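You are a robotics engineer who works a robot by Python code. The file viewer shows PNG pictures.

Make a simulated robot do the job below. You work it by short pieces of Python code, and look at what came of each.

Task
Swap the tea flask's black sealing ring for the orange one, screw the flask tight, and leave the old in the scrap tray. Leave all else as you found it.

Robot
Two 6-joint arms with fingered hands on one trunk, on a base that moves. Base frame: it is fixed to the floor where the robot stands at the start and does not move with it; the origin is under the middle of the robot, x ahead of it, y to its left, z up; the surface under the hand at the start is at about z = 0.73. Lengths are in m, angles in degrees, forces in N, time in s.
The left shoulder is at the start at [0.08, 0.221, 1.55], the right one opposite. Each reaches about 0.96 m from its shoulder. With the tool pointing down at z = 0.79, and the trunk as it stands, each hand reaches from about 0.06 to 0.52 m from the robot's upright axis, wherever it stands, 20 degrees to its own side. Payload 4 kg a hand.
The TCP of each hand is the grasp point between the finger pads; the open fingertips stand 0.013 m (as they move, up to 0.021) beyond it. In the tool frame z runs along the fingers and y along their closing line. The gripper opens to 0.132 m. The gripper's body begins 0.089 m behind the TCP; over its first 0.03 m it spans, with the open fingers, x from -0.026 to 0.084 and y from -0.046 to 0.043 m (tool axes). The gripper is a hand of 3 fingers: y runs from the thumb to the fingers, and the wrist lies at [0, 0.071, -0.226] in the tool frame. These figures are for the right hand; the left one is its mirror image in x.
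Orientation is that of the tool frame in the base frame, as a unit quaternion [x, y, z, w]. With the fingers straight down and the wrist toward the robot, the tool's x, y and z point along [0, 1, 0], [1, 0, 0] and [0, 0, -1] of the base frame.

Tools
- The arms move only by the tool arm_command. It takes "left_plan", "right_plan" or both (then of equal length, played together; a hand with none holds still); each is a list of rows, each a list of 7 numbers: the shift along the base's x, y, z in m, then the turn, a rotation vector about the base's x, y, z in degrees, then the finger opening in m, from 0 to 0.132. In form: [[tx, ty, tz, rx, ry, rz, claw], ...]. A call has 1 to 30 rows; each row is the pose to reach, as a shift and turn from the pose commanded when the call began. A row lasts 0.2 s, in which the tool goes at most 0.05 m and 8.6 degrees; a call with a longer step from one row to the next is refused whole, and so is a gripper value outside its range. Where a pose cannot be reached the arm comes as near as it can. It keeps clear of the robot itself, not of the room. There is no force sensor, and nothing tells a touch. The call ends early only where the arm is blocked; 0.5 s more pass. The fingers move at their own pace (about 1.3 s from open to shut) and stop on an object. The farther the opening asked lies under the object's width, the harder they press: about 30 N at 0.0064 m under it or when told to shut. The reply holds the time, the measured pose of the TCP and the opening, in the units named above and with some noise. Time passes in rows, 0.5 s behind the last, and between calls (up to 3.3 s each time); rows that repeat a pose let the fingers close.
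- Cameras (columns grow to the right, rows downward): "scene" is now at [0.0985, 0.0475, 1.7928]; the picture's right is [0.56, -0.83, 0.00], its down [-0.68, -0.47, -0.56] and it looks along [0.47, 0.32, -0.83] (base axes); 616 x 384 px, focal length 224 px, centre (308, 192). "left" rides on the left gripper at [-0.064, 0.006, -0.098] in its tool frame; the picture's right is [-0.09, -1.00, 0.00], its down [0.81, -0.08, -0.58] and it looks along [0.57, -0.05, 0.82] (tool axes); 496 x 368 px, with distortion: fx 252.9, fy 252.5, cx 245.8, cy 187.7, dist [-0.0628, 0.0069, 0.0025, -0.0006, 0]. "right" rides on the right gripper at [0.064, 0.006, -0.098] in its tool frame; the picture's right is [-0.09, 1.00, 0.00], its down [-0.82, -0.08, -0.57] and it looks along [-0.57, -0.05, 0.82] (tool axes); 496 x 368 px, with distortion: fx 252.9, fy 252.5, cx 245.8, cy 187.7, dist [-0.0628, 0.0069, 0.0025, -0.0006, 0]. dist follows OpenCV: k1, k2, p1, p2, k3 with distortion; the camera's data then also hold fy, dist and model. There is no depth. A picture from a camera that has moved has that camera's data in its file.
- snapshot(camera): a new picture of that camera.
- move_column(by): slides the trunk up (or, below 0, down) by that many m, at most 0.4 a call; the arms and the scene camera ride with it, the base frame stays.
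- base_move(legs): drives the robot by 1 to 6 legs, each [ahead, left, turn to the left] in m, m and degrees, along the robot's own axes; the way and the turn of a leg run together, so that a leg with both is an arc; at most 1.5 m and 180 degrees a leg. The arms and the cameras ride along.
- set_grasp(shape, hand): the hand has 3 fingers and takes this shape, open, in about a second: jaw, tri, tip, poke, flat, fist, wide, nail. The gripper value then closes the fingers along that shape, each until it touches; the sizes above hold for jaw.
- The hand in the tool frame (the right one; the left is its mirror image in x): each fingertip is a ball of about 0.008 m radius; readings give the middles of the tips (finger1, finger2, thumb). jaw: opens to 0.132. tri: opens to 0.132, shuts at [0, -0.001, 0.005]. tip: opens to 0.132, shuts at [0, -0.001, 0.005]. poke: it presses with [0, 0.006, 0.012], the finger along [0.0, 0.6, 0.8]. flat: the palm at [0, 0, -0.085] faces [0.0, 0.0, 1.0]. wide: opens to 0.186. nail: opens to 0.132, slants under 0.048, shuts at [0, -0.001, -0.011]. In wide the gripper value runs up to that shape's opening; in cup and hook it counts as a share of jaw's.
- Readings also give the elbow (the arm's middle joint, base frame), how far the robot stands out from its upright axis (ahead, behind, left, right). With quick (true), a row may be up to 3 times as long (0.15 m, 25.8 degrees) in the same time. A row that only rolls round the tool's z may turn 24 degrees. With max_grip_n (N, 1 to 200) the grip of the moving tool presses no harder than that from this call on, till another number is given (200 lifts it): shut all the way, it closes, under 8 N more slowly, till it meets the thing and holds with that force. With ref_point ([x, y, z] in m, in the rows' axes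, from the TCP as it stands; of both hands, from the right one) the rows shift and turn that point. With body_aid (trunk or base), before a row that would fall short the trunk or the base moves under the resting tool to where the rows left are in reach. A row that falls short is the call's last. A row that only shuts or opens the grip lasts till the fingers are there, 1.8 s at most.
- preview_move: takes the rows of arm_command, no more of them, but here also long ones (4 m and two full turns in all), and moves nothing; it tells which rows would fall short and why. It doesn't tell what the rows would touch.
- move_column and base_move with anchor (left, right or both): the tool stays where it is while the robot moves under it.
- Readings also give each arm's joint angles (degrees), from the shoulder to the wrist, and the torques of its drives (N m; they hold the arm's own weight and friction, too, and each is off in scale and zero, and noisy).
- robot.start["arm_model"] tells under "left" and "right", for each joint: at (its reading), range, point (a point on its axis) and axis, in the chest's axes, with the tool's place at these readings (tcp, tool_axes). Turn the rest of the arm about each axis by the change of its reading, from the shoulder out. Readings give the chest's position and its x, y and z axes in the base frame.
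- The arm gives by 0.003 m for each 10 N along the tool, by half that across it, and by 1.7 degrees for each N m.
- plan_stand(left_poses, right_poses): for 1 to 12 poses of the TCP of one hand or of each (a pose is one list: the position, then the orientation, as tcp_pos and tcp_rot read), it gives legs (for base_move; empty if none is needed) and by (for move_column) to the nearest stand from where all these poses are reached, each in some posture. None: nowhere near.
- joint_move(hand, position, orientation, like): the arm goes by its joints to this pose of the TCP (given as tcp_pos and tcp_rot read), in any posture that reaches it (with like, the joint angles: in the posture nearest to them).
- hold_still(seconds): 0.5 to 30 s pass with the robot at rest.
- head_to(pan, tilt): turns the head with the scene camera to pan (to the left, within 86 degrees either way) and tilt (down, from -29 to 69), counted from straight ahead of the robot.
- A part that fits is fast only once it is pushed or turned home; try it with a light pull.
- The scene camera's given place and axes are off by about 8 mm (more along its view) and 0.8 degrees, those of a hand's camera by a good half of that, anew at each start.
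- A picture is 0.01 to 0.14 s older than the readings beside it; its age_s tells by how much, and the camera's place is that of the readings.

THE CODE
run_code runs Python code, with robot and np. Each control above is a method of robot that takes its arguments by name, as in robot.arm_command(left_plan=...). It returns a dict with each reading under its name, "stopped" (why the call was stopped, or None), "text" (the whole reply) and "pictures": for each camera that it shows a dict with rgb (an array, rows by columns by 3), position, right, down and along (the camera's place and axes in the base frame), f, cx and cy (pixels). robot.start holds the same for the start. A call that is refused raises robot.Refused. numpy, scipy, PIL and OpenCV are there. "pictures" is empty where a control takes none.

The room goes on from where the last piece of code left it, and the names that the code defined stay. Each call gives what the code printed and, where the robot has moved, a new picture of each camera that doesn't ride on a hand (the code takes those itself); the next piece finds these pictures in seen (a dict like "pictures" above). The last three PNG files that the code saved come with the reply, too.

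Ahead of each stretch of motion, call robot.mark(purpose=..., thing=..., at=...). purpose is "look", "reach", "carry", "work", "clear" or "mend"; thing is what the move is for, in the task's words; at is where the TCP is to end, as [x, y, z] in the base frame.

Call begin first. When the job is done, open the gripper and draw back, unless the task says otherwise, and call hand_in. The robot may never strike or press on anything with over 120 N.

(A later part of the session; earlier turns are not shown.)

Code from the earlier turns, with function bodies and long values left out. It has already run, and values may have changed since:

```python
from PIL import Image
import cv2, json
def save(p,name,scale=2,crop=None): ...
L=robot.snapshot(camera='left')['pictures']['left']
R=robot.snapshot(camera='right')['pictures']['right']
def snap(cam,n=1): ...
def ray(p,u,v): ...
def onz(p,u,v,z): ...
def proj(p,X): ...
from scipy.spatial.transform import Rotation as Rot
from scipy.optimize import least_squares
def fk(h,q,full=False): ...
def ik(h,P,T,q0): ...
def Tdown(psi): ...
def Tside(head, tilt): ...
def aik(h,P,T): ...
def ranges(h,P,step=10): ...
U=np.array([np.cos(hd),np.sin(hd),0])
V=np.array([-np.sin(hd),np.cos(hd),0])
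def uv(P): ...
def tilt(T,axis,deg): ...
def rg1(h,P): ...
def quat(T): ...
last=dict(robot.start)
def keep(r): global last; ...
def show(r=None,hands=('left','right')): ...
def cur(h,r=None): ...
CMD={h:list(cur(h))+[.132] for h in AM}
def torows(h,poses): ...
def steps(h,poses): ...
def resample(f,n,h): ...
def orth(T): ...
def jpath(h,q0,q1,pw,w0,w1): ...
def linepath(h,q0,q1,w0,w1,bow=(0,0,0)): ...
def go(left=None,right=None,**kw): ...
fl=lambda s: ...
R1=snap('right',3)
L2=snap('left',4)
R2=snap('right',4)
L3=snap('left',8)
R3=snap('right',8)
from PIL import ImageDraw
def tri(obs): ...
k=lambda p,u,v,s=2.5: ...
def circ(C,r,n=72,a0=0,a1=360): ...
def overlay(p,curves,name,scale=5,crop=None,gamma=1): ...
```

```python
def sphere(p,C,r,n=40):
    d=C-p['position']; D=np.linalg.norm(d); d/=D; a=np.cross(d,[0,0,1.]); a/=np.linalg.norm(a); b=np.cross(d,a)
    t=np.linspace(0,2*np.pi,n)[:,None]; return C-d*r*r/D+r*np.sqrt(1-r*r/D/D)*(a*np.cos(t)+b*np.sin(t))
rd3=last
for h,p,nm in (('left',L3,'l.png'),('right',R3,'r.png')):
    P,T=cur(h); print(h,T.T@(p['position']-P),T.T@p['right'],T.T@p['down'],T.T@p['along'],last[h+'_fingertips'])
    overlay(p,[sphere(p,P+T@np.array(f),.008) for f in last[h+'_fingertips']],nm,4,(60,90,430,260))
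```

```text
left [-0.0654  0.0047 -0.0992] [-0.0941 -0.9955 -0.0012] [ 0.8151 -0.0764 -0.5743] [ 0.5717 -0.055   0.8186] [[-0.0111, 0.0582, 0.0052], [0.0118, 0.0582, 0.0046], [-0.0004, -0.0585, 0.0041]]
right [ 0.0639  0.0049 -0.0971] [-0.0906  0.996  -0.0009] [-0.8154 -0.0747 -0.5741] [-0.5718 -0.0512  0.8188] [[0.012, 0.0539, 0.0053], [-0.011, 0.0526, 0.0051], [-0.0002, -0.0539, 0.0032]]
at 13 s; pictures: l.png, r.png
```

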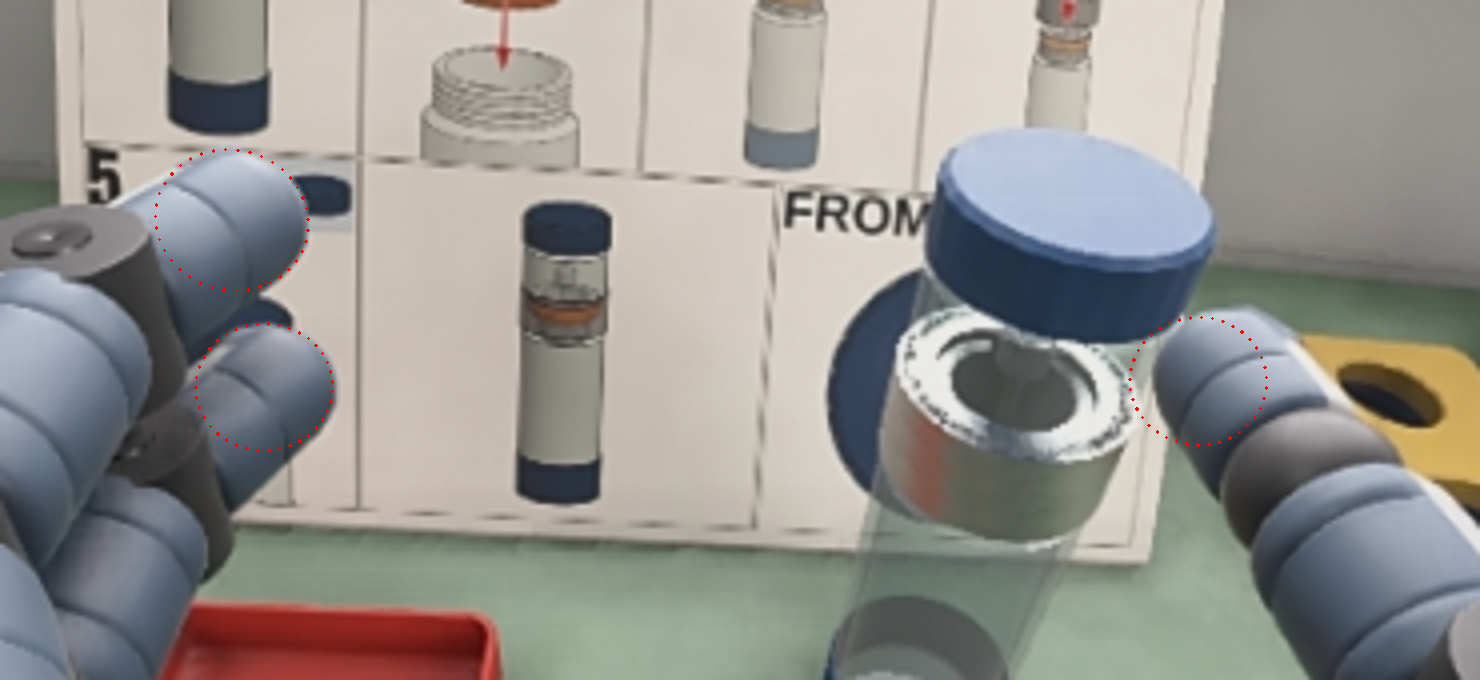

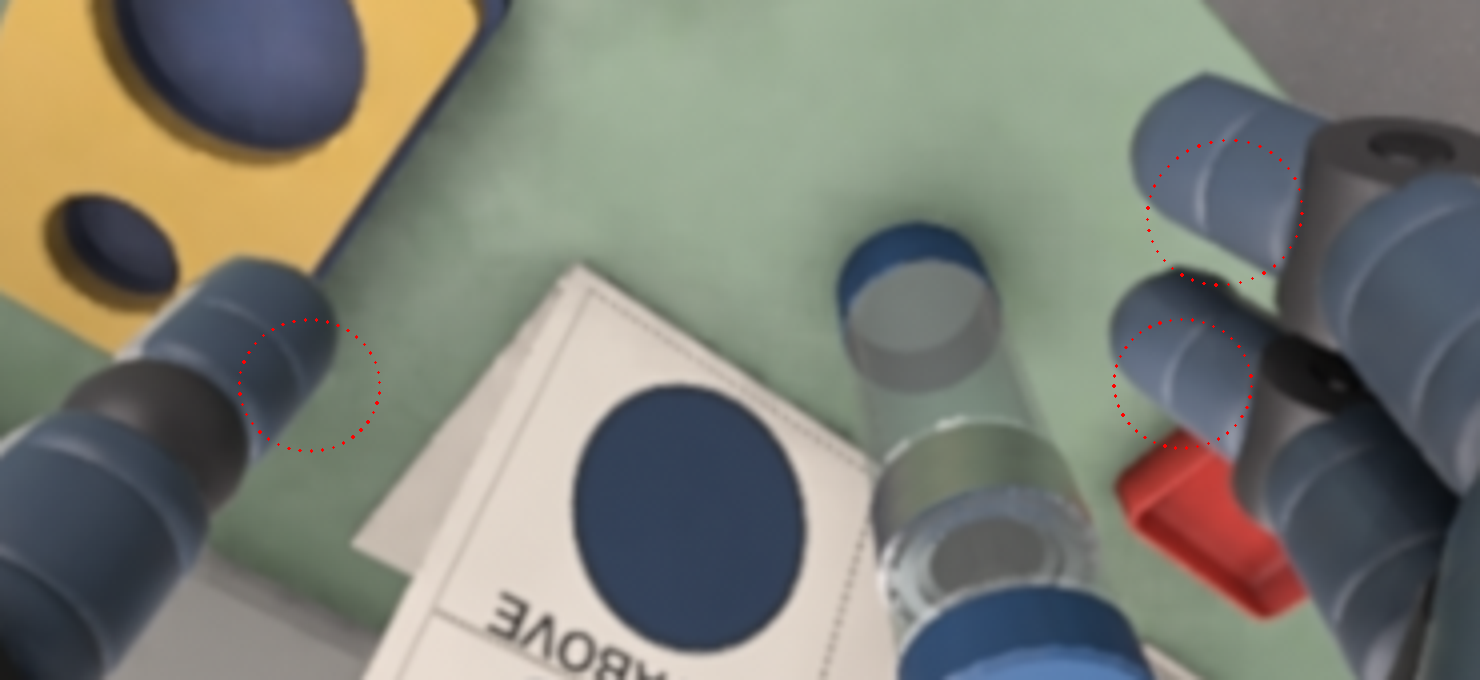

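```python
ps=[robot.snapshot(camera='right') for i in range(4)]
for s in ps: print(s['pictures']['right']['position'],s['pictures']['right']['along'],s['pictures']['right']['age_s'])
print(ps[0]['text'],ps[0]['taken'])
# card plane
cs=[tri([k(L3,*a),k(R3,*b)])[0] for a,b in [((868,577),(513,391)),((632,341),(646,715))]]
c1=tri([k(L3,868,577),k(R3,513,391),k(L2,826,657),k(R2,528,331)])[0]
c2=tri([k(L3,929,82),k(L2,879,233),k(R2,304,761)])[0]
c3=tri([k(L3,465,203),k(R3,735,881),k(L2,474,346),k(R2,717,748)])[0]
print(uv(c1),uv(c2),uv(c3))
ey=(c2-c1)/np.linalg.norm(c2-c1); nn=np.cross(c3-c1,ey); nn/=np.linalg.norm(nn); ex=np.cross(ey,nn); ex*=np.sign(ex@V)
def rect(p,O,ex,ey,w,h,res):
    xs,ys=np.meshgrid(np.arange(w),np.arange(h)); X=O+xs.reshape(-1,1)*res*ex+ys.reshape(-1,1)*res*ey
    m=proj(p,X).reshape(h,w,2).astype(np.float32); return cv2.remap(p['rgb'],m[...,0],m[...,1],cv2.INTER_CUBIC)
O=c1+ex*.44+ey*.32
ims=[rect(p,O,-ex,-ey,600,440,.00075) for p in (L3,L2,R3,R2)]
Image.fromarray(np.vstack([np.hstack(ims[:2]),np.hstack(ims[2:])])).save('a.png')
save(R1,'r.png',2)
a=np.hstack([L['rgb'][:,::-1],R['rgb']]); Image.fromarray(a).resize((1984,736),Image.BICUBIC).save('m.png')
```

```text
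[0.526  0.2338 1.0774] [ 0.3151  0.4834 -0.8167] 0.072
[0.526  0.2338 1.0774] [ 0.3151  0.4834 -0.8167] 0.072
[0.526  0.2338 1.0774] [ 0.3151  0.4834 -0.8167] 0.072
[0.526  0.2338 1.0774] [ 0.3151  0.4834 -0.8167] 0.072
taken 
[0.7576 0.1359 0.732 ] [0.9161 0.1401 0.9947] [0.8614 0.4046 0.9108]
at 13 s; pictures: a.png, r.png, m.png
```

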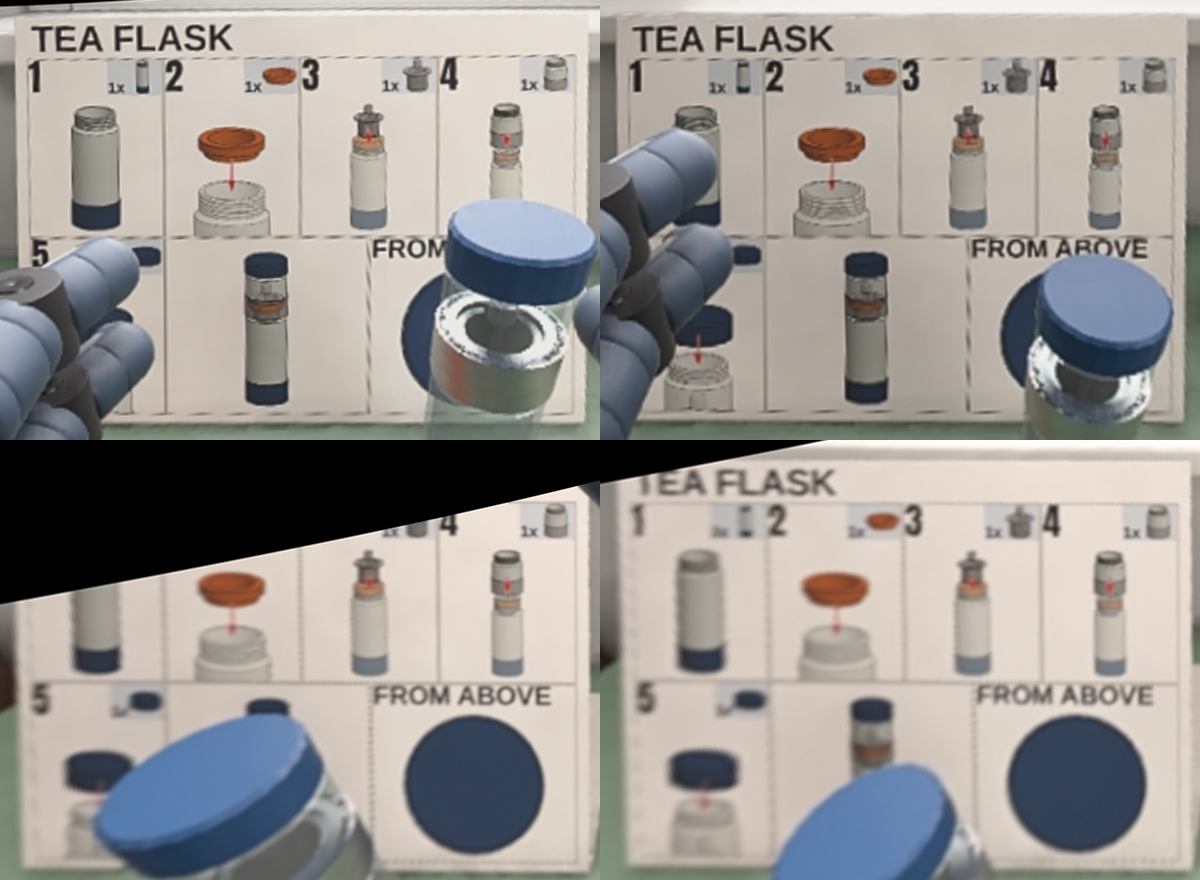

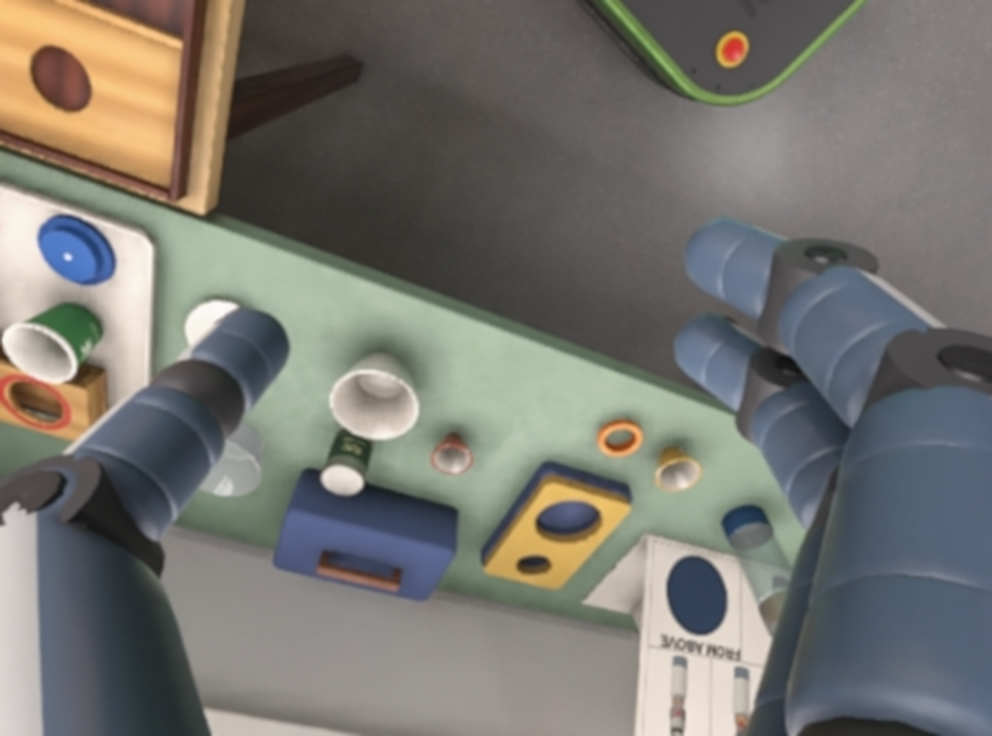

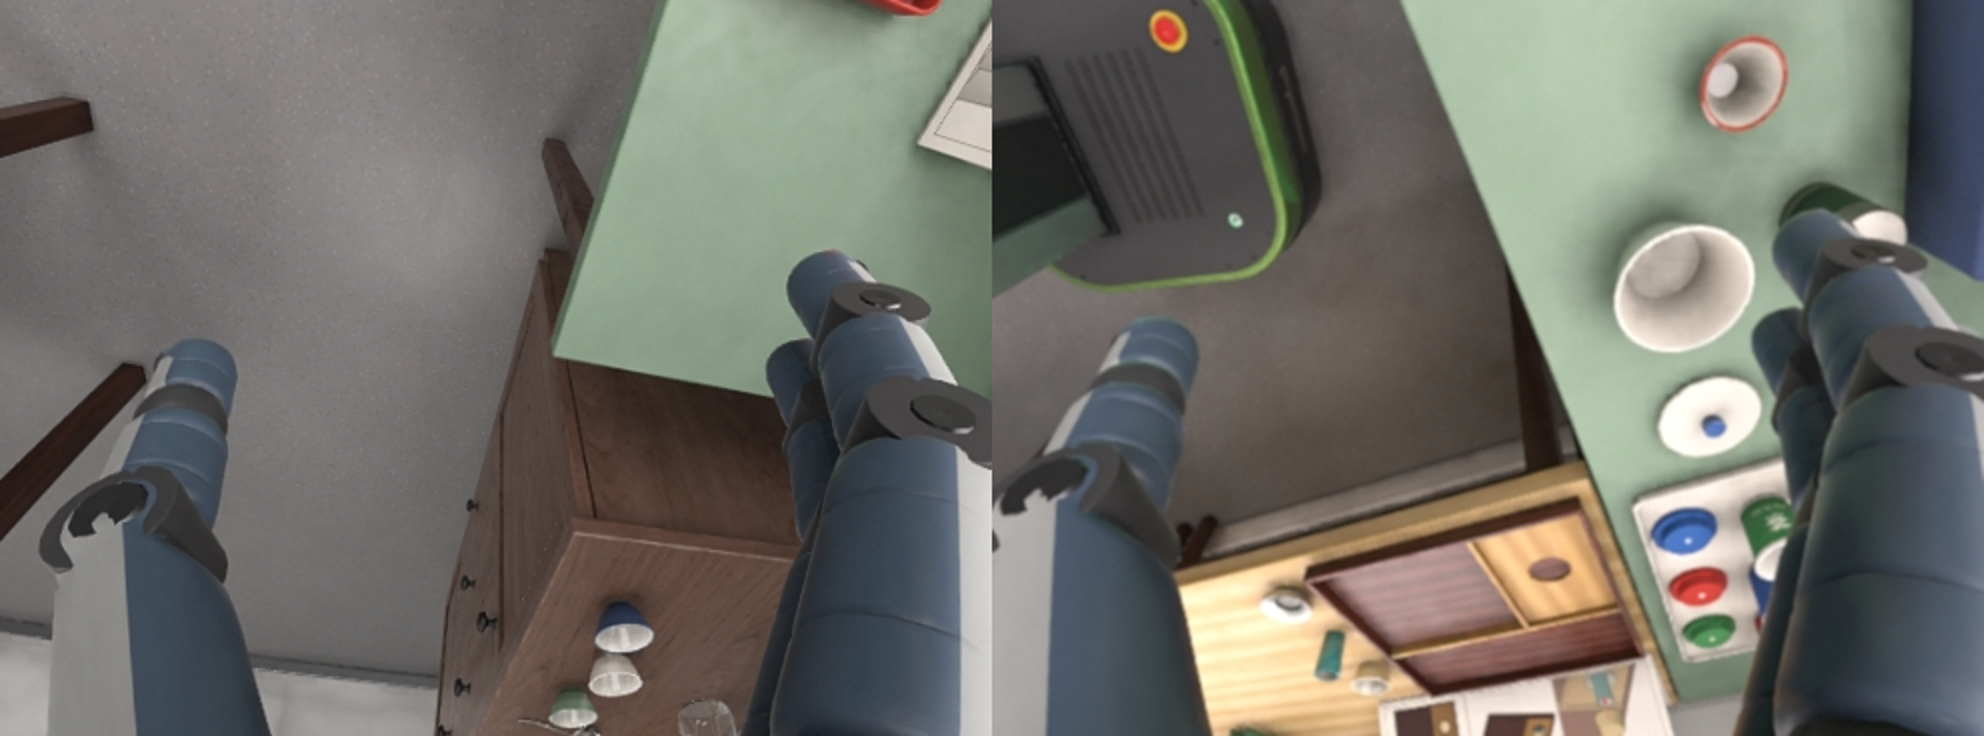

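```python
from scipy.ndimage import gaussian_filter, map_coordinates
VIEWS=dict(L0=('left',L),L2=('left',L2),L3=('left',L3),R0=('right',R),R1=('right',R1),R2=('right',R2),R3=('right',R3))
def gray(a,s): return gaussian_filter(a.astype(np.float32).mean(2),s)
G={n:gray(im,s) for n,im,s in zip(('L3','L2','R3','R2'),ims,(2,1.8,1,1))}
feat={ # rectified px, half size, views
 'flask':((190,38),22,'L3 L2 R2'),'n2':((178,78),18,'L3 L2 R2'),'ring':((231,145),38,'L3 L2 R3 R2'),'n3':((300,77),26,'L3 L2 R2'),'st':((368,128),26,'L3 L2 R3 R2'),
 'b3':((368,215),20,'L3 L2 R3 R2'),'i4':((555,76),20,'L3 L2 R3 R2'),'n4':((440,80),20,'L3 L2 R3 R2'),'t4':((507,125),26,'L3 L2 R3 R2'),'from':((398,247),22,'L3 L2 R3 R2'),'b1':((96,214),24,'L3 R3 R2'),'lid':((266,262),16,'L3 L2 R2'),'n1':((38,78),16,'L3 L2 R2')}
PTS={}
for n,((x,y),hs,vs) in feat.items():
    t=G['L3'][y-hs:y+hs+1,x-hs:x+hs+1]; PTS[n]=[]
    for v in vs.split():
        m=9; w=G[v][y-hs-m:y+hs+m+1,x-hs-m:x+hs+m+1]; s=cv2.matchTemplate(w,t,cv2.TM_CCOEFF_NORMED); j,i=np.unravel_index(s.argmax(),s.shape)
        if not(0<i<2*m and 0<j<2*m) or s.max()<.8: print('skip',n,v,s.max()); continue
        dx=i-m+.5*(s[j,i-1]-s[j,i+1])/(s[j,i-1]-2*s[j,i]+s[j,i+1]); dy=j-m+.5*(s[j-1,i]-s[j+1,i])/(s[j-1,i]-2*s[j,i]+s[j+1,i])
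        PTS[n].append((v,*proj(VIEWS[v][1],O-ex*(x+dx)*.00075-ey*(y+dy)*.00075)[0],.3))
def add(n,sig,s,**kw): PTS.setdefault(n,[]).extend([(v,(a+.5)/s-.5,(b+.5)/s-.5,sig) for v,(a,b) in kw.items()])
add('button',.6,2,R0=(176,31),R1=(733,48)); add('redcup',.8,2,R0=(752,84),R1=(453,454)); add('dot',.6,2,R0=(696,541),R1=(68,257)); add('disc',.8,2,R0=(557,569),R1=(61,79)); add('bowl',1.2,2,R0=(692,287),R1=(374,400))
add('cc',.5,2.5,L3=(868,577),R3=(513,391),L2=(826,657),R2=(528,331)); add('cc',.7,2,R1=(645,535))
add('ycup',.6,2.5,R3=(571,141),R2=(579,119)); add('ycup',.7,2,R1=(678,470))
add('fdisc',.7,2.5,R3=(581,546),R2=(586,462)); add('fdisc',.7,2,R1=(697,594))
NOM={h:dict(position=np.array([s*.064,.006,-.098]),right=np.array([-.092,s*.9958,-.001]),down=np.array([-s*.8153,-.0755,-.5742]),along=np.array([-s*.5718,-.053,.8187]),f=252.9,fy=252.5,cx=245.8,cy=187.7,dist=R['dist']) for h,s in (('left',-1),('right',1))}
def corr(p,x):
    M=np.stack([p['right'],p['down'],p['along']],1); q=dict(p); q['position']=p['position']+M@x[:3]; M=orth(M)@Rot.from_rotvec(x[3:6]).as_matrix(); q['right'],q['down'],q['along']=M.T; return q
# fingertip silhouettes (tool frame): hand, centre, pixels
z4=lambda a:[((u+.5)/4-.5+60,(v+.5)/4-.5+90) for u,v in a]
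SIL=[('left',(-.012,.058,.005),z4([(228,149),(270,160),(300,192),(308,222),(295,260)])),('left',(.012,.058,.005),z4([(262,323),(305,335),(330,365),(335,392),(320,428)])),
     ('right',(.012,.0533,.005),z4([(1200,74),(1160,97),(1137,128),(1133,155),(1148,190)])),('right',(-.012,.0533,.005),z4([(1178,268),(1135,287),(1114,315),(1111,337),(1125,365)]))]
MIR=[((880,298),(883,253),.021),((943,413),(958,356),.023),((40,545),(8,505),.012),((195,339),(168,318),.006)]
CIRC=[]  # (name, view, pixel points, sigma); circles share parameters by name
CPAR={}
def ba(verbose=True):
    vn=list(VIEWS); pn=[n for n in PTS if len(PTS[n])>1]; cn=list(CPAR)
    X0=[tri([(VIEWS[v][1],a,b) for v,a,b,s in PTS[n]])[0] for n in pn]
    M0=[]
    for a,b,xx in MIR:
        d=ray(NOM['right'],b[0]/2,b[1]/2); M0.append(NOM['right']['position']+d*(xx-.064)/d[0])
    x0=np.r_[np.zeros(12+6*len(vn)),np.ravel(X0),np.ravel(M0),[CPAR[n] for n in cn]]
    def unpack(x):
        cal={'left':x[:6],'right':x[6:12]}; i=12
        cams={v:corr(VIEWS[v][1],cal[VIEWS[v][0]]+x[i+6*j:i+6*j+6]) for j,v in enumerate(vn)}; i+=6*len(vn)
        X=x[i:i+3*len(pn)].reshape(-1,3); i+=3*len(pn); M=x[i:i+3*len(MIR)].reshape(-1,3); i+=3*len(MIR)
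        return cal,cams,X,M,dict(zip(cn,x[i:]))
    def f(x,parts=False):
        cal,cams,X,M,cp=unpack(x); o={}
        o['prior']=np.r_[x[:12]/np.tile([.004]*3+[.006]*3,2),x[12:12+6*len(vn)]/np.tile([.0005]*3+[.0015]*3,len(vn))]
        for n,P in zip(pn,X): o[n]=np.concatenate([(proj(cams[v],P)[0]-[a,b])/s for v,a,b,s in PTS[n]])
        tc={h:corr(NOM[h],cal[h]) for h in cal}
        o['sil']=np.array([(np.linalg.norm(np.cross(np.array(C)-tc[h]['position'],ray(tc[h],a,b)))-.008)/.001 for h,C,px in SIL for a,b in px])
        o['mir']=np.concatenate([np.r_[(proj(tc['left'],P*[-1,1,1])[0]-[495.5-a[0]/2+.25-.25,a[1]/2-.25])/1.2,(proj(tc['right'],P)[0]-[b[0]/2-.25,b[1]/2-.25])/1.2,(P[0]-xx)/.004] for P,(a,b,xx) in zip(M,MIR)])
        for j,(keys,v,px,s) in enumerate(CIRC):
            cx,cy,cz,rr=[cp[q] if isinstance(q,str) else q for q in keys]
            o['c%d %s %s'%(j,keys[2],v)]=circres(cams[v],px,cx,cy,cz,rr)/s
        return o if parts else np.concatenate(list(o.values()))
    r=least_squares(f,x0,x_scale=.001,loss='soft_l1',f_scale=2,max_nfev=30)
    global CAL,CAMS,XP
    CAL,CAMS,X,M,cp=unpack(r.x); XP=dict(zip(pn,X)); CPAR.update(cp)
    sd=np.sqrt(np.diag(np.linalg.inv(r.jac.T@r.jac)))
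    for j,h in enumerate(CAL): print(h,'mm',(CAL[h][:3]*1e3).round(1),'deg',np.degrees(CAL[h][3:]).round(2),'sd',(sd[6*j:6*j+3]*1e3).round(1),np.degrees(sd[6*j+3:6*j+6]).round(2))
    if verbose: print({n:round(float(np.sqrt(np.mean(v**2))),1) for n,v in f(r.x,True).items()})
    if cn: print({n:(round(float(cp[n]),4),round(float(s*1e3),1)) for n,s in zip(cn,sd[-len(cn):])})
def circres(p,px,cx,cy,cz,rr):
    cv=proj(p,circ([cx,cy,cz],rr,121)); px=np.array(px); out=[]
    A,B=cv[:-1],cv[1:]; mid=(A+B)/2; t=B-A; n=np.stack([t[:,1],-t[:,0]],1); n/=np.linalg.norm(n,axis=1)[:,None]+1e-12
    j=np.argmin(((px[:,None]-mid[None])**2).sum(2),1); return ((px-mid[j])*n[j]).sum(1)
zz=lambda a,s,o:[((u+.5)/s-.5+o[0],(v+.5)/s-.5+o[1]) for u,v in a]
CPAR.update(fx=.581,fy=.44,ztop=.93,rtop=.028,zlid=.91,rlid=.03,zc1=.87,zc0=.84,rc=.03,zb=.755,rb=.03,zt=.73)
oL,oR=(240,110),(240,130)
CIRC+=[(('fx','fy','ztop','rtop'),'L3',zz([(346,135),(380,88),(470,70),(600,92),(700,150),(729,205),(690,255),(600,264),(480,240),(390,195)],6,oL),.4),
(('fx','fy','zlid','rlid'),'L3',zz([(312,275),(370,335),(470,378),(570,394),(660,380)],6,oL),.4),
(('fx','fy','zc1','rc'),'L3',zz([(264,430),(300,500),(400,555),(500,571),(590,552),(626,490),(300,358)],6,oL),.6),
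(('fx','fy','zc0','rc'),'L3',zz([(245,590),(300,648),(380,682),(470,693),(530,675)],6,oL),.6),
(('fx','fy','zb','rb'),'L3',zz([(166,860),(200,797),(270,773),(350,790),(415,850),(433,910)],6,oL),.4),
(('fx','fy','zt','rb'),'L3',zz([(149,965),(185,1030),(245,1066),(305,1073),(370,1048)],6,oL),.4),
(('fx','fy','ztop','rtop'),'R3',zz([(289,875),(330,940),(440,969),(560,945),(640,885),(652,820),(600,760),(500,745),(400,765),(320,815)],6,oR),.5),
(('fx','fy','zlid','rlid'),'R3',zz([(275,740),(330,680),(420,645),(510,638),(590,668)],6,oR),.4),
(('fx','fy','zc0','rc'),'R3',zz([(240,475),(300,420),(380,396),(450,405),(500,440)],6,oR),.7),
(('fx','fy','zb','rb'),'R3',zz([(195,290),(235,335),(295,350),(365,325),(412,270)],6,oR),.6),
(('fx','fy','zt','rb'),'R3',zz([(180,175),(220,118),(295,93),(350,107),(385,140)],6,oR),.4)]
ba()
print(XP['cc'],XP['ycup'])
```

```text
skip ring R3 0.55253
skip n4 R3 0.54249066
left mm [ 0.4 -1.1  1.7] deg [-0.2  -0.39  0.55] sd [0.8 0.4 1.2] [0.13 0.19 0.13]
right mm [0.3 5.5 5.4] deg [-0.21  0.31  0.39] sd [0.6 0.4 1.2] [0.11 0.12 0.13]
{'prior': 0.6, 'flask': 0.2, 'n2': 0.2, 'ring': 0.0, 'n3': 0.1, 'st': 0.2, 'b3': 0.3, 'i4': 0.1, 'n4': 0.2, 't4': 0.2, 'from': 0.2, 'b1': 0.2, 'lid': 0.2, 'n1': 0.2, 'button': 0.3, 'redcup': 0.5, 'dot': 0.1, 'disc': 0.5, 'bowl': 0.1, 'cc': 0.7, 'ycup': 0.9, 'fdisc': 0.7, 'sil': 0.5, 'mir': 0.8, 'c0 ztop L3': 1.0, 'c1 zlid L3': 0.6, 'c2 zc1 L3': 0.5, 'c3 zc0 L3': 0.7, 'c4 zb L3': 0.4, 'c5 zt L3': 0.4, 'c6 ztop R3': 0.7, 'c7 zlid R3': 0.5, 'c8 zc0 R3': 1.1, 'c9 zb R3': 0.9, 'c10 zt R3': 0.3}
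{'fx': (0.5819, 0.7), 'fy': (0.444, 0.7), 'ztop': (0.9343, 1.0), 'rtop': (0.0279, 0.2), 'zlid': (0.9146, 1.1), 'rlid': (0.0297, 0.5), 'zc1': (0.8807, 1.1), 'zc0': (0.8535, 1.2), 'rc': (0.0301, 0.3), 'zb': (0.7569, 1.6), 'rb': (0.0292, 0.3), 'zt': (0.7264, 1.7)}
[0.6817 0.3611 0.7331] [0.5677 0.2653 0.7577]
at 13 s; pictures: none, as the robot has not moved
```

```python
save(R3,'r.png',6,(30,0,260,190)); save(R2,'r2.png',6,(60,0,260,170))
a=Image.fromarray(L3['rgb'][290:360,456:496]).resize((480,840),Image.BICUBIC); b=Image.fromarray(R1['rgb'][200:250,290:360]).resize((980,700),Image.BICUBIC)
im=Image.new('RGB',(1460,840)); im.paste(a,(0,0)); im.paste(b,(480,0)); im.save('l.png')
for n,(u,v) in dict(a=(272,603),b=(462,609),c=(425,838)).items(): print(n,uv(onz(CAMS['L3'],u/2.5,v/2.5,.745)))
print(uv(np.array([.5819,.444,0])))
```

```text
a [0.7049 0.4943 0.745 ]
b [0.7083 0.3913 0.745 ]
c [0.591  0.3862 0.745 ]
[0.6876 0.2509 0.    ]
at 13 s; pictures: r.png, r2.png, l.png
```

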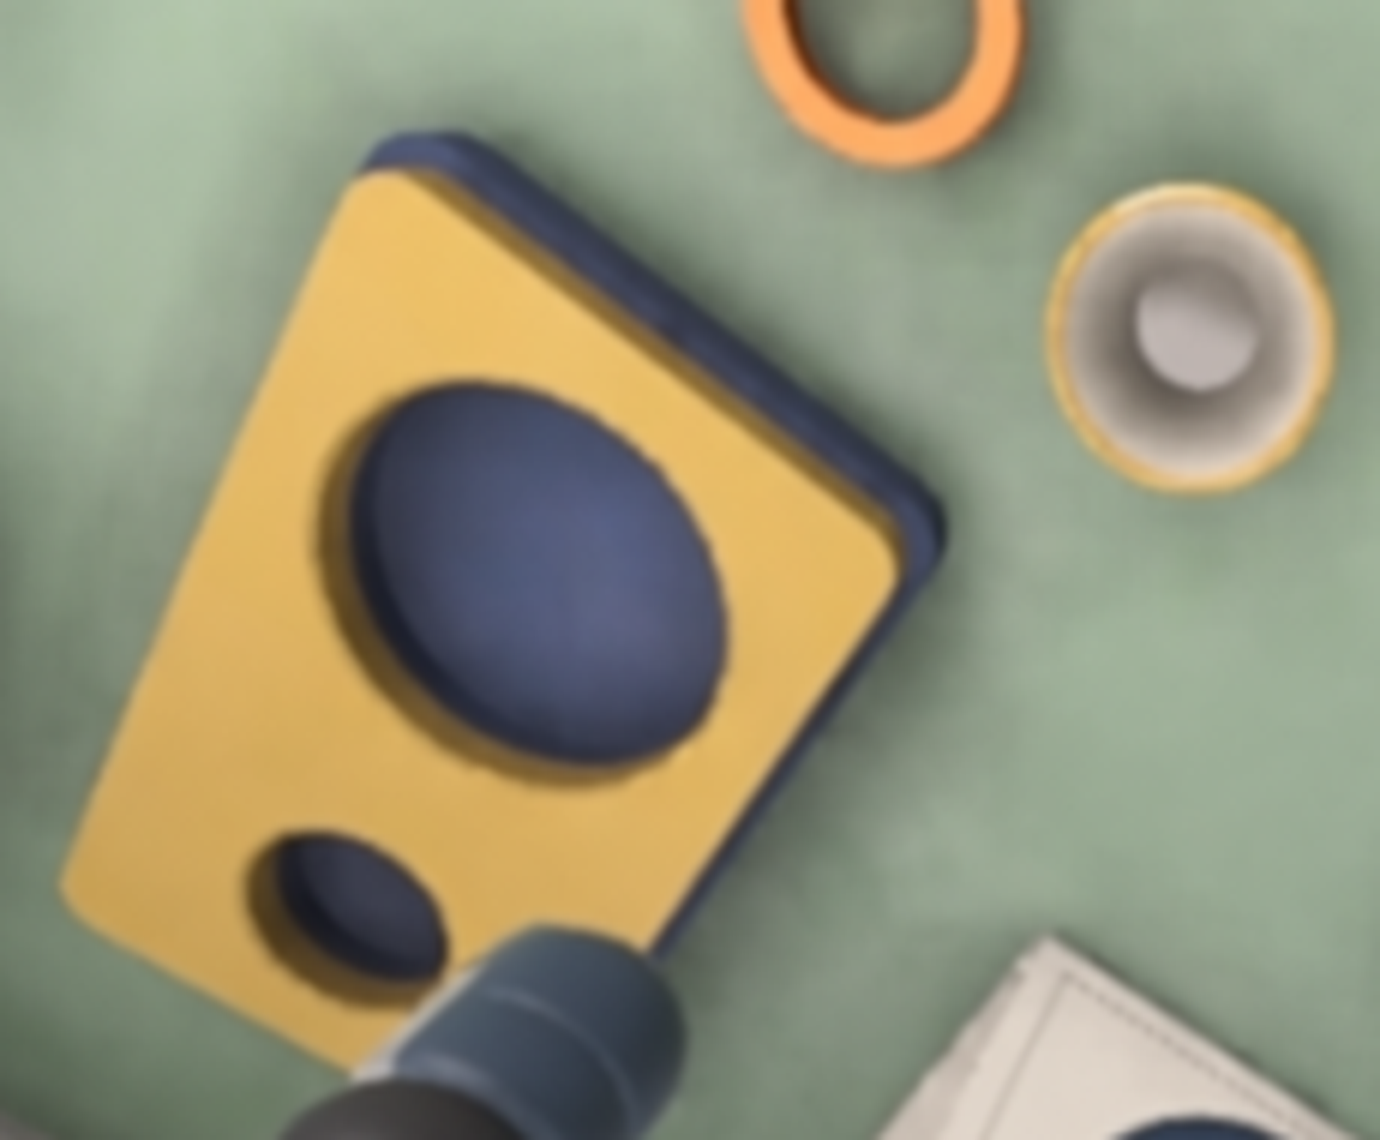

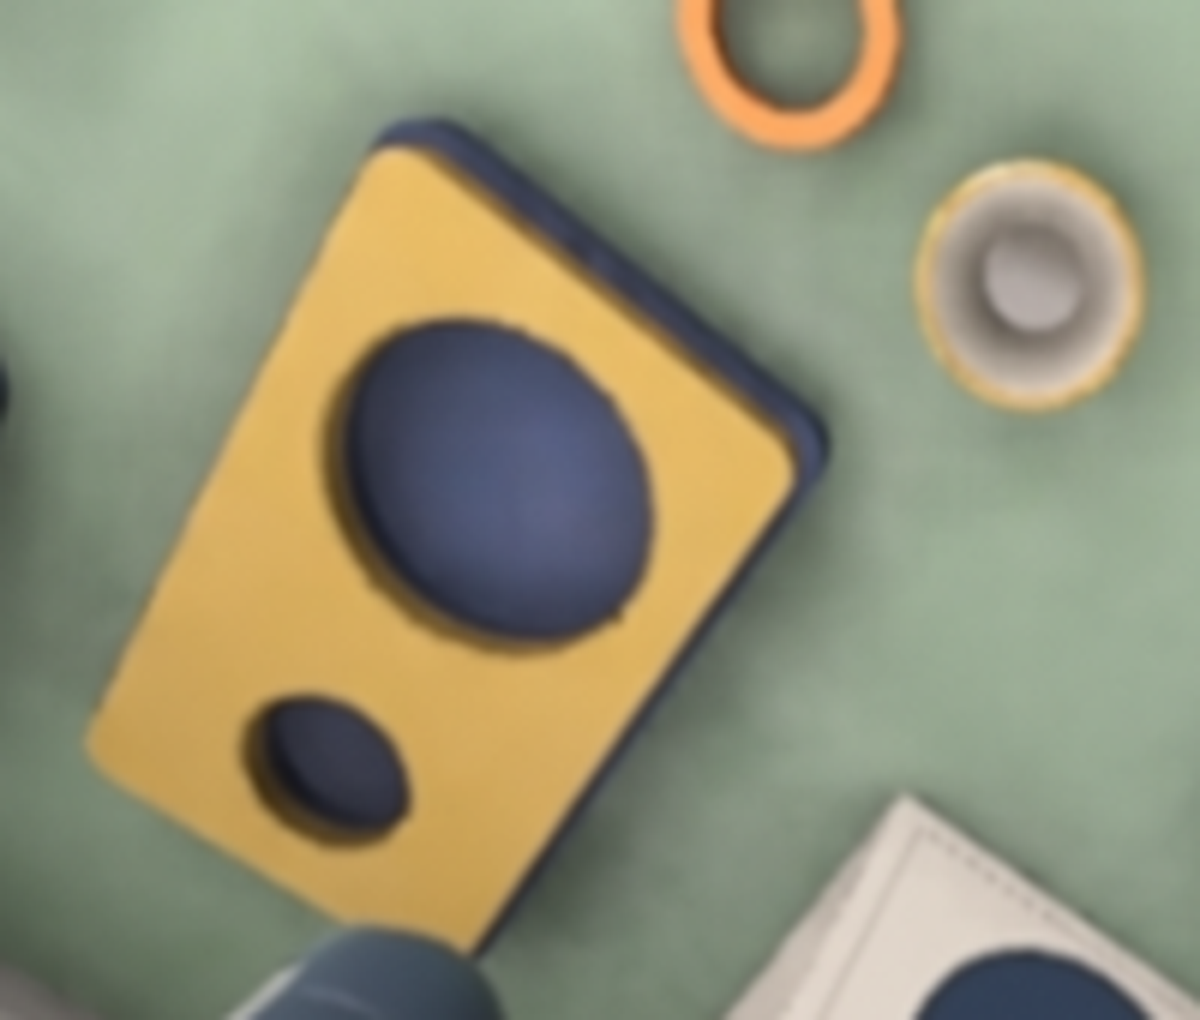

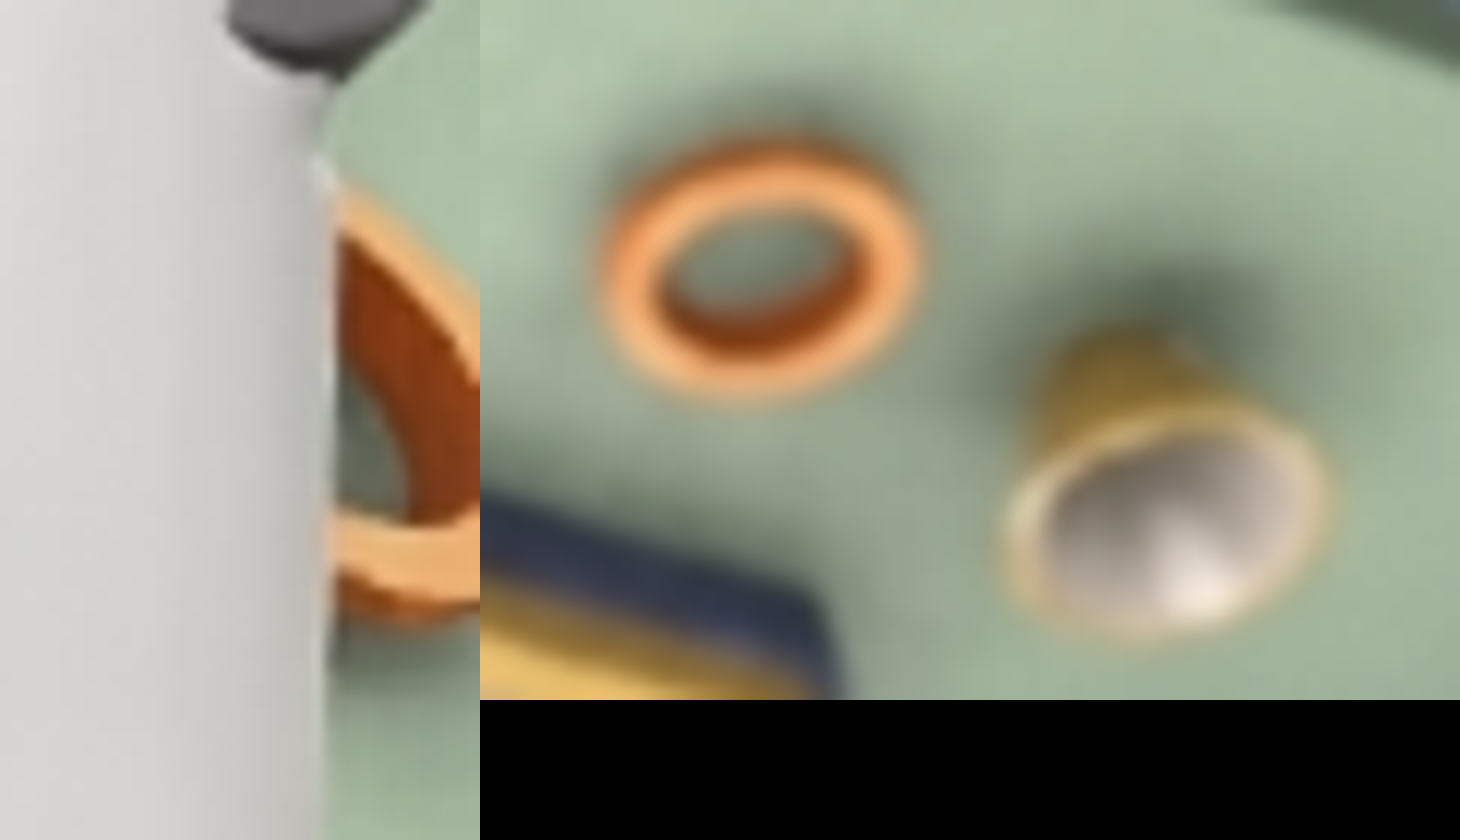

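```python
o3,o2=(30,0),(60,0)
CPAR.update(bx=.71,by=.23,hz=.755,br=.037,sx=.81,sy=.26,sr=.018,ox=.583,oy=.195,oz=.742,oR=.024,oi=.016,bz0=.74)
CIRC+=[(('bx','by','hz','br'),'R3',zz([(470,380),(560,392),(650,457),(712,560),(728,650),(690,738),(570,787),(470,765),(370,680),(313,555),(340,440),(400,392)],6,o3),.5),
(('bx','by','hz','br'),'R2',zz([(455,318),(540,335),(612,400),(653,510),(630,600),(520,656),(430,632),(350,550),(322,450),(360,355)],6,o2),.5),
(('sx','sy','hz','sr'),'R3',zz([(310,830),(380,848),(435,905),(447,955),(380,1007),(310,990),(260,945),(243,890),(265,845)],6,o3),.5),
(('sx','sy','hz','sr'),'R2',zz([(310,695),(365,712),(403,765),(409,805),(345,849),(280,825),(241,750),(262,708)],6,o2),.5),
(('ox','oy','oz','oR'),'R3',zz([(746,10),(765,85),(820,145),(895,168),(960,147),(1008,90),(1024,20)],6,o3),.4),
(('ox','oy','oz','oR'),'R2',zz([(678,15),(695,85),(740,135),(795,152),(850,133),(890,85),(902,25)],6,o2),.4),
(('ox','oy','oz','oi'),'R3',zz([(783,8),(800,60),(840,105),(895,124),(940,108),(972,60),(978,10)],6,o3),.4),
(('ox','oy','oz','oi'),'R1',zz([(652-480,285),(690-480,230),(780-480,200),(850-480,215),(877-480,265),(830-480,335),(745-480,362),(675-480,340)],14,(290,200)),.4),
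(('ox','oy','oz','oi'),'L3',zz([(345,232),(410,285),(475,380),(440,528),(370,525)],12,(456,290)),.4),
(('bx','by','bz0','br'),'R3',zz([(373,500),(400,595),(470,685),(560,735)],6,o3),.8)]
add('hc1',1,2.5,L3=(1222,648)); PTS['hc1']+=[('R3',*zz([(897,560)],6,o3)[0],1),('R2',*zz([(794,465)],6,o2)[0],1)]
ba()
```

```text
left mm [-0.1 -1.2  2.8] deg [-0.25 -0.35  0.58] sd [0.7 0.4 1.1] [0.13 0.15 0.11]
right mm [0.8 5.4 6.4] deg [-0.19  0.23  0.48] sd [0.6 0.4 1.1] [0.11 0.1  0.11]
{'prior': 0.6, 'flask': 0.2, 'n2': 0.3, 'ring': 0.0, 'n3': 0.1, 'st': 0.2, 'b3': 0.3, 'i4': 0.2, 'n4': 0.2, 't4': 0.2, 'from': 0.2, 'b1': 0.3, 'lid': 0.2, 'n1': 0.3, 'button': 0.4, 'redcup': 0.5, 'dot': 0.2, 'disc': 0.6, 'bowl': 0.1, 'cc': 1.0, 'ycup': 0.5, 'fdisc': 0.4, 'hc1': 11.9, 'sil': 0.5, 'mir': 0.9, 'c0 ztop L3': 1.0, 'c1 zlid L3': 0.5, 'c2 zc1 L3': 0.5, 'c3 zc0 L3': 0.7, 'c4 zb L3': 0.4, 'c5 zt L3': 0.4, 'c6 ztop R3': 0.8, 'c7 zlid R3': 0.5, 'c8 zc0 R3': 1.1, 'c9 zb R3': 0.9, 'c10 zt R3': 0.3, 'c11 hz R3': 0.6, 'c12 hz R2': 0.4, 'c13 hz R3': 0.3, 'c14 hz R2': 0.4, 'c15 oz R3': 0.9, 'c16 oz R2': 0.8, 'c17 oz R3': 0.4, 'c18 oz R1': 0.5, 'c19 oz L3': 0.7, 'c20 bz0 R3': 0.6}
{'fx': (0.5821, 0.7), 'fy': (0.4443, 0.7), 'ztop': (0.9338, 0.9), 'rtop': (0.0278, 0.2), 'zlid': (0.9142, 1.0), 'rlid': (0.0297, 0.5), 'zc1': (0.8804, 1.0), 'zc0': (0.8532, 1.1), 'rc': (0.03, 0.3), 'zb': (0.7567, 1.5), 'rb': (0.0292, 0.3), 'zt': (0.7263, 1.7), 'bx': (0.7105, 1.8), 'by': (0.2274, 1.0), 'hz': (0.76, 3.3), 'br': (0.0425, 0.4), 'sx': (0.8057, 2.7), 'sy': (0.2549, 1.1), 'sr': (0.0238, 0.3), 'ox': (0.5842, 0.7), 'oy': (0.1903, 0.9), 'oz': (0.7408, 1.2), 'oR': (0.0256, 0.2), 'oi': (0.0179, 0.2), 'bz0': (0.7332, 3.6)}
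at 13 s; pictures: none, as the robot has not moved
```

```python
def chest():
    return np.array(last['chest position']),np.array(last['chest axes']).T
def sols(h,P,T):
    cp,cr=chest(); cr=orth(cr); return aik(h,cr.T@(np.array(P)-cp),cr.T@T)
H0=17.2
def Td(psi): return Tdown(psi+H0)
def rgw(P,tl=None):
    ok=[psi for psi in range(40,260,2) if any(q[5]<0 and q[6]<0 and m>1 for q,m in sols('right',P,Td(psi) if tl is None else tl@Td(psi)))]
    return (ok[0],ok[-1]) if ok else None
F=np.array([CPAR['fx'],CPAR['fy'],0]); Z_=lambda P,z:np.array([P[0],P[1],z])
BIG=np.array([CPAR['bx'],CPAR['by'],0]); SM=np.array([CPAR['sx'],CPAR['sy'],0]); OR=np.array([CPAR['ox'],CPAR['oy'],0]); TRAY=.645*U+.435*V
for n,P,zs in (('flask',F,(.86,.893,.93,.96,.98)),('big',BIG,(.78,.85,.93)),('small',SM,(.77,.85,.93)),('ring',OR,(.74,.85)),('tray',TRAY,(.75,.8,.9))):
    print(n,[(z,rgw(Z_(P,z))) for z in zs])
for hh in (-8,0):
  for P in (Z_(F,.778),Z_(F,.80)-.06*U,Z_(F,.88)-.09*U+.03*V): print(hh,[(q.round(0).tolist(),round(m)) for q,m in sols('left',P,Tside(H0+hh,8))])
```

```text
flask [(0.86, (88, 202)), (0.893, (98, 200)), (0.93, (106, 200)), (0.96, (112, 200)), (0.98, (116, 200))]
big [(0.78, (40, 172)), (0.85, (52, 170)), (0.93, (74, 170))]
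small [(0.77, (104, 172)), (0.85, (54, 170)), (0.93, (54, 170))]
ring [(0.74, (40, 172)), (0.85, (66, 170))]
tray [(0.75, (154, 222)), (0.8, (120, 222)), (0.9, (100, 220))]
-8 [([-30.0, -3.0, 0.0, 46.0, 153.0, -44.0, -67.0], 11), ([-30.0, -3.0, 0.0, 46.0, -27.0, 44.0, 113.0], 44)]
-8 [([-40.0, -14.0, 0.0, 62.0, -14.0, 37.0, 106.0], 52)]
-8 [([-38.0, -28.0, 0.0, 89.0, 156.0, -25.0, -64.0], 8), ([-38.0, -28.0, 0.0, 89.0, -24.0, 25.0, 116.0], 38)]
0 [([-38.0, -2.0, 0.0, 45.0, -3.0, 41.0, 97.0], 43)]
0 [([-49.0, -12.0, 0.0, 61.0, 15.0, 36.0, 84.0], 54)]
0 [([-50.0, -27.0, 0.0, 88.0, -155.0, -25.0, -107.0], 9), ([-50.0, -27.0, 0.0, 88.0, 25.0, 25.0, 73.0], 39)]
at 13 s; pictures: none, as the robot has not moved
```

```python
PTS.pop('hc1'); ba(False)
F=np.array([CPAR['fx'],CPAR['fy'],0])
from scipy.interpolate import CubicSpline
from scipy.spatial.transform import Slerp
Rz=Rot.from_euler('z',H0-0.1,degrees=True).as_matrix()
for h in CMD:
    P,T=cur(h); CMD[h]=[P,Rz@CMD[h][1],CMD[h][2]]
def bez(pts,s):
    pts=[np.array(p,float) for p in pts]
    while len(pts)>1: pts=[a+(b-a)*s for a,b in zip(pts[:-1],pts[1:])]
    return pts[0]
def curve(h,ctrl,T1=None,w1=None,n=None,rs=(0,1),ws=(0,1),v=.035,om=7.):
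    """Bezier from the commanded pose through ctrl; turn and opening blend over the shares rs, ws"""
    P0,T0,w0=CMD[h]; T1=T0 if T1 is None else T1; w1=w0 if w1 is None else w1
    rv=Rot.from_matrix(T1@T0.T).as_rotvec(); cl=lambda s,a:min(1,max(0,(s-a[0])/(a[1]-a[0])))
    f=lambda s:(bez([P0]+list(ctrl),s),Rot.from_rotvec(rv*cl(s,rs)).as_matrix()@T0,w0+(w1-w0)*cl(s,ws))
    ss=np.linspace(0,1,201); ps=[f(s) for s in ss]
    d=np.r_[0,np.cumsum([max(np.linalg.norm(ps[i+1][0]-ps[i][0])/v,np.degrees(np.linalg.norm(rv))*(cl(ss[i+1],rs)-cl(ss[i],rs))/om,1e-6) for i in range(200)])]
    n=n or max(2,int(np.ceil(d[-1]*1.2)))
    t=np.linspace(0,1,n+1)[1:]; t=.5*t+.5*(3*t*t-2*t**3)
    return [f(np.interp(x*d[-1],d,ss)) for x in t]
def check(left=None,right=None):
    a={}; n=max(len(left or []),len(right or []))
    for h,p in (('left',left),('right',right)):
        if p: a[h+'_plan']=torows(h,list(p)+[p[-1]]*(n-len(p))); print(h,len(p),np.round(steps(h,p),3))
    t=robot.preview_move(**a)['text']; ok=t.startswith('every'); print(t.split('\n')[0] if ok else t); return ok
TLg=Tside(H0-4,8); PLg=Z_(F,.778)-.004*TLg[:,2]*[1,1,0]
pl=curve('left',[Z_(F,.86)-.10*U+.02*V,Z_(F,.79)-.085*U+.006*V,PLg],TLg,.095,n=14,rs=(0,.7))
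pr=curve('right',[Z_(F,.975)-.05*V,Z_(F,.962)],Td(116),.085,n=14)
assert check(pl,pr)
robot.mark(purpose='reach',thing='tea flask',at=PLg.tolist())
go(pl,pr); show()
def pics(tag):
    o=[]
    for h in ('left','right'):
        p=snap(h); globals()[h[0].upper()+tag]=p; o.append(corr(p,CAL[h]))
    return o
l,r_=pics('4')
fc=lambda:[circ(Z_(F,CPAR[a]),CPAR[b]) for a,b in (('ztop','rtop'),('zlid','rlid'),('zc1','rc'),('zc0','rc'),('zb','rb'),('zt','rb'))]
overlay(l,fc()[3:],'l.png',2.5); overlay(r_,fc(),'r.png',2.5)
```

```text
left mm [-0.2 -1.2  2.7] deg [-0.22 -0.28  0.62] sd [0.7 0.4 1.1] [0.13 0.15 0.11]
right mm [0.8 5.4 6.3] deg [-0.2   0.25  0.46] sd [0.6 0.4 1.1] [0.11 0.1  0.11]
{'fx': (0.582, 0.7), 'fy': (0.4442, 0.7), 'ztop': (0.9341, 0.9), 'rtop': (0.0278, 0.2), 'zlid': (0.9144, 1.0), 'rlid': (0.0296, 0.5), 'zc1': (0.8806, 1.0), 'zc0': (0.8535, 1.1), 'rc': (0.03, 0.3), 'zb': (0.7572, 1.5), 'rb': (0.0291, 0.3), 'zt': (0.7268, 1.6), 'bx': (0.7105, 1.8), 'by': (0.2274, 1.0), 'hz': (0.76, 3.3), 'br': (0.0425, 0.4), 'sx': (0.8058, 2.7), 'sy': (0.255, 1.1), 'sr': (0.0238, 0.3), 'ox': (0.5841, 0.7), 'oy': (0.1902, 0.9), 'oz': (0.7409, 1.2), 'oR': (0.0256, 0.2), 'oi': (0.0179, 0.2), 'bz0': (0.7333, 3.6)}
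left 14 [0.022 0.723]
right 14 [0.014 1.766]
every row is in reach
left err mm [-0.6 -0.2  1.9] deg [-0.2  0.2  0. ] w 0.0947
right err mm [ 0.3  0.8 -2. ] deg [-0.1  0.2  0.2] w 0.086
t 17.1 stopped None base [0.1212, 0.3014, 17.2] chest [0.1214, 0.2999, 1.4586]
left [0.5775, 0.4431, 0.7799] [-0.088, 0.751, 0.074, 0.65] w 0.0947 q [-36.2, -3.8, 0.0, 48.3, -12.3, 40.0, 104.0] tq [0.71, 4.66, -1.03, 6.33, 0.13, 0.93, 0.0]
right [0.5823, 0.445, 0.96] [-0.37, 0.929, 0.0, -0.002] w 0.086 q [-37.5, 15.4, 0.0, 94.1, -42.8, -112.1, -94.7] tq [-1.62, 11.51, -0.44, 9.92, -0.56, 0.12, -0.07]
at 17 s; pictures: scene, l.png, r.png
```

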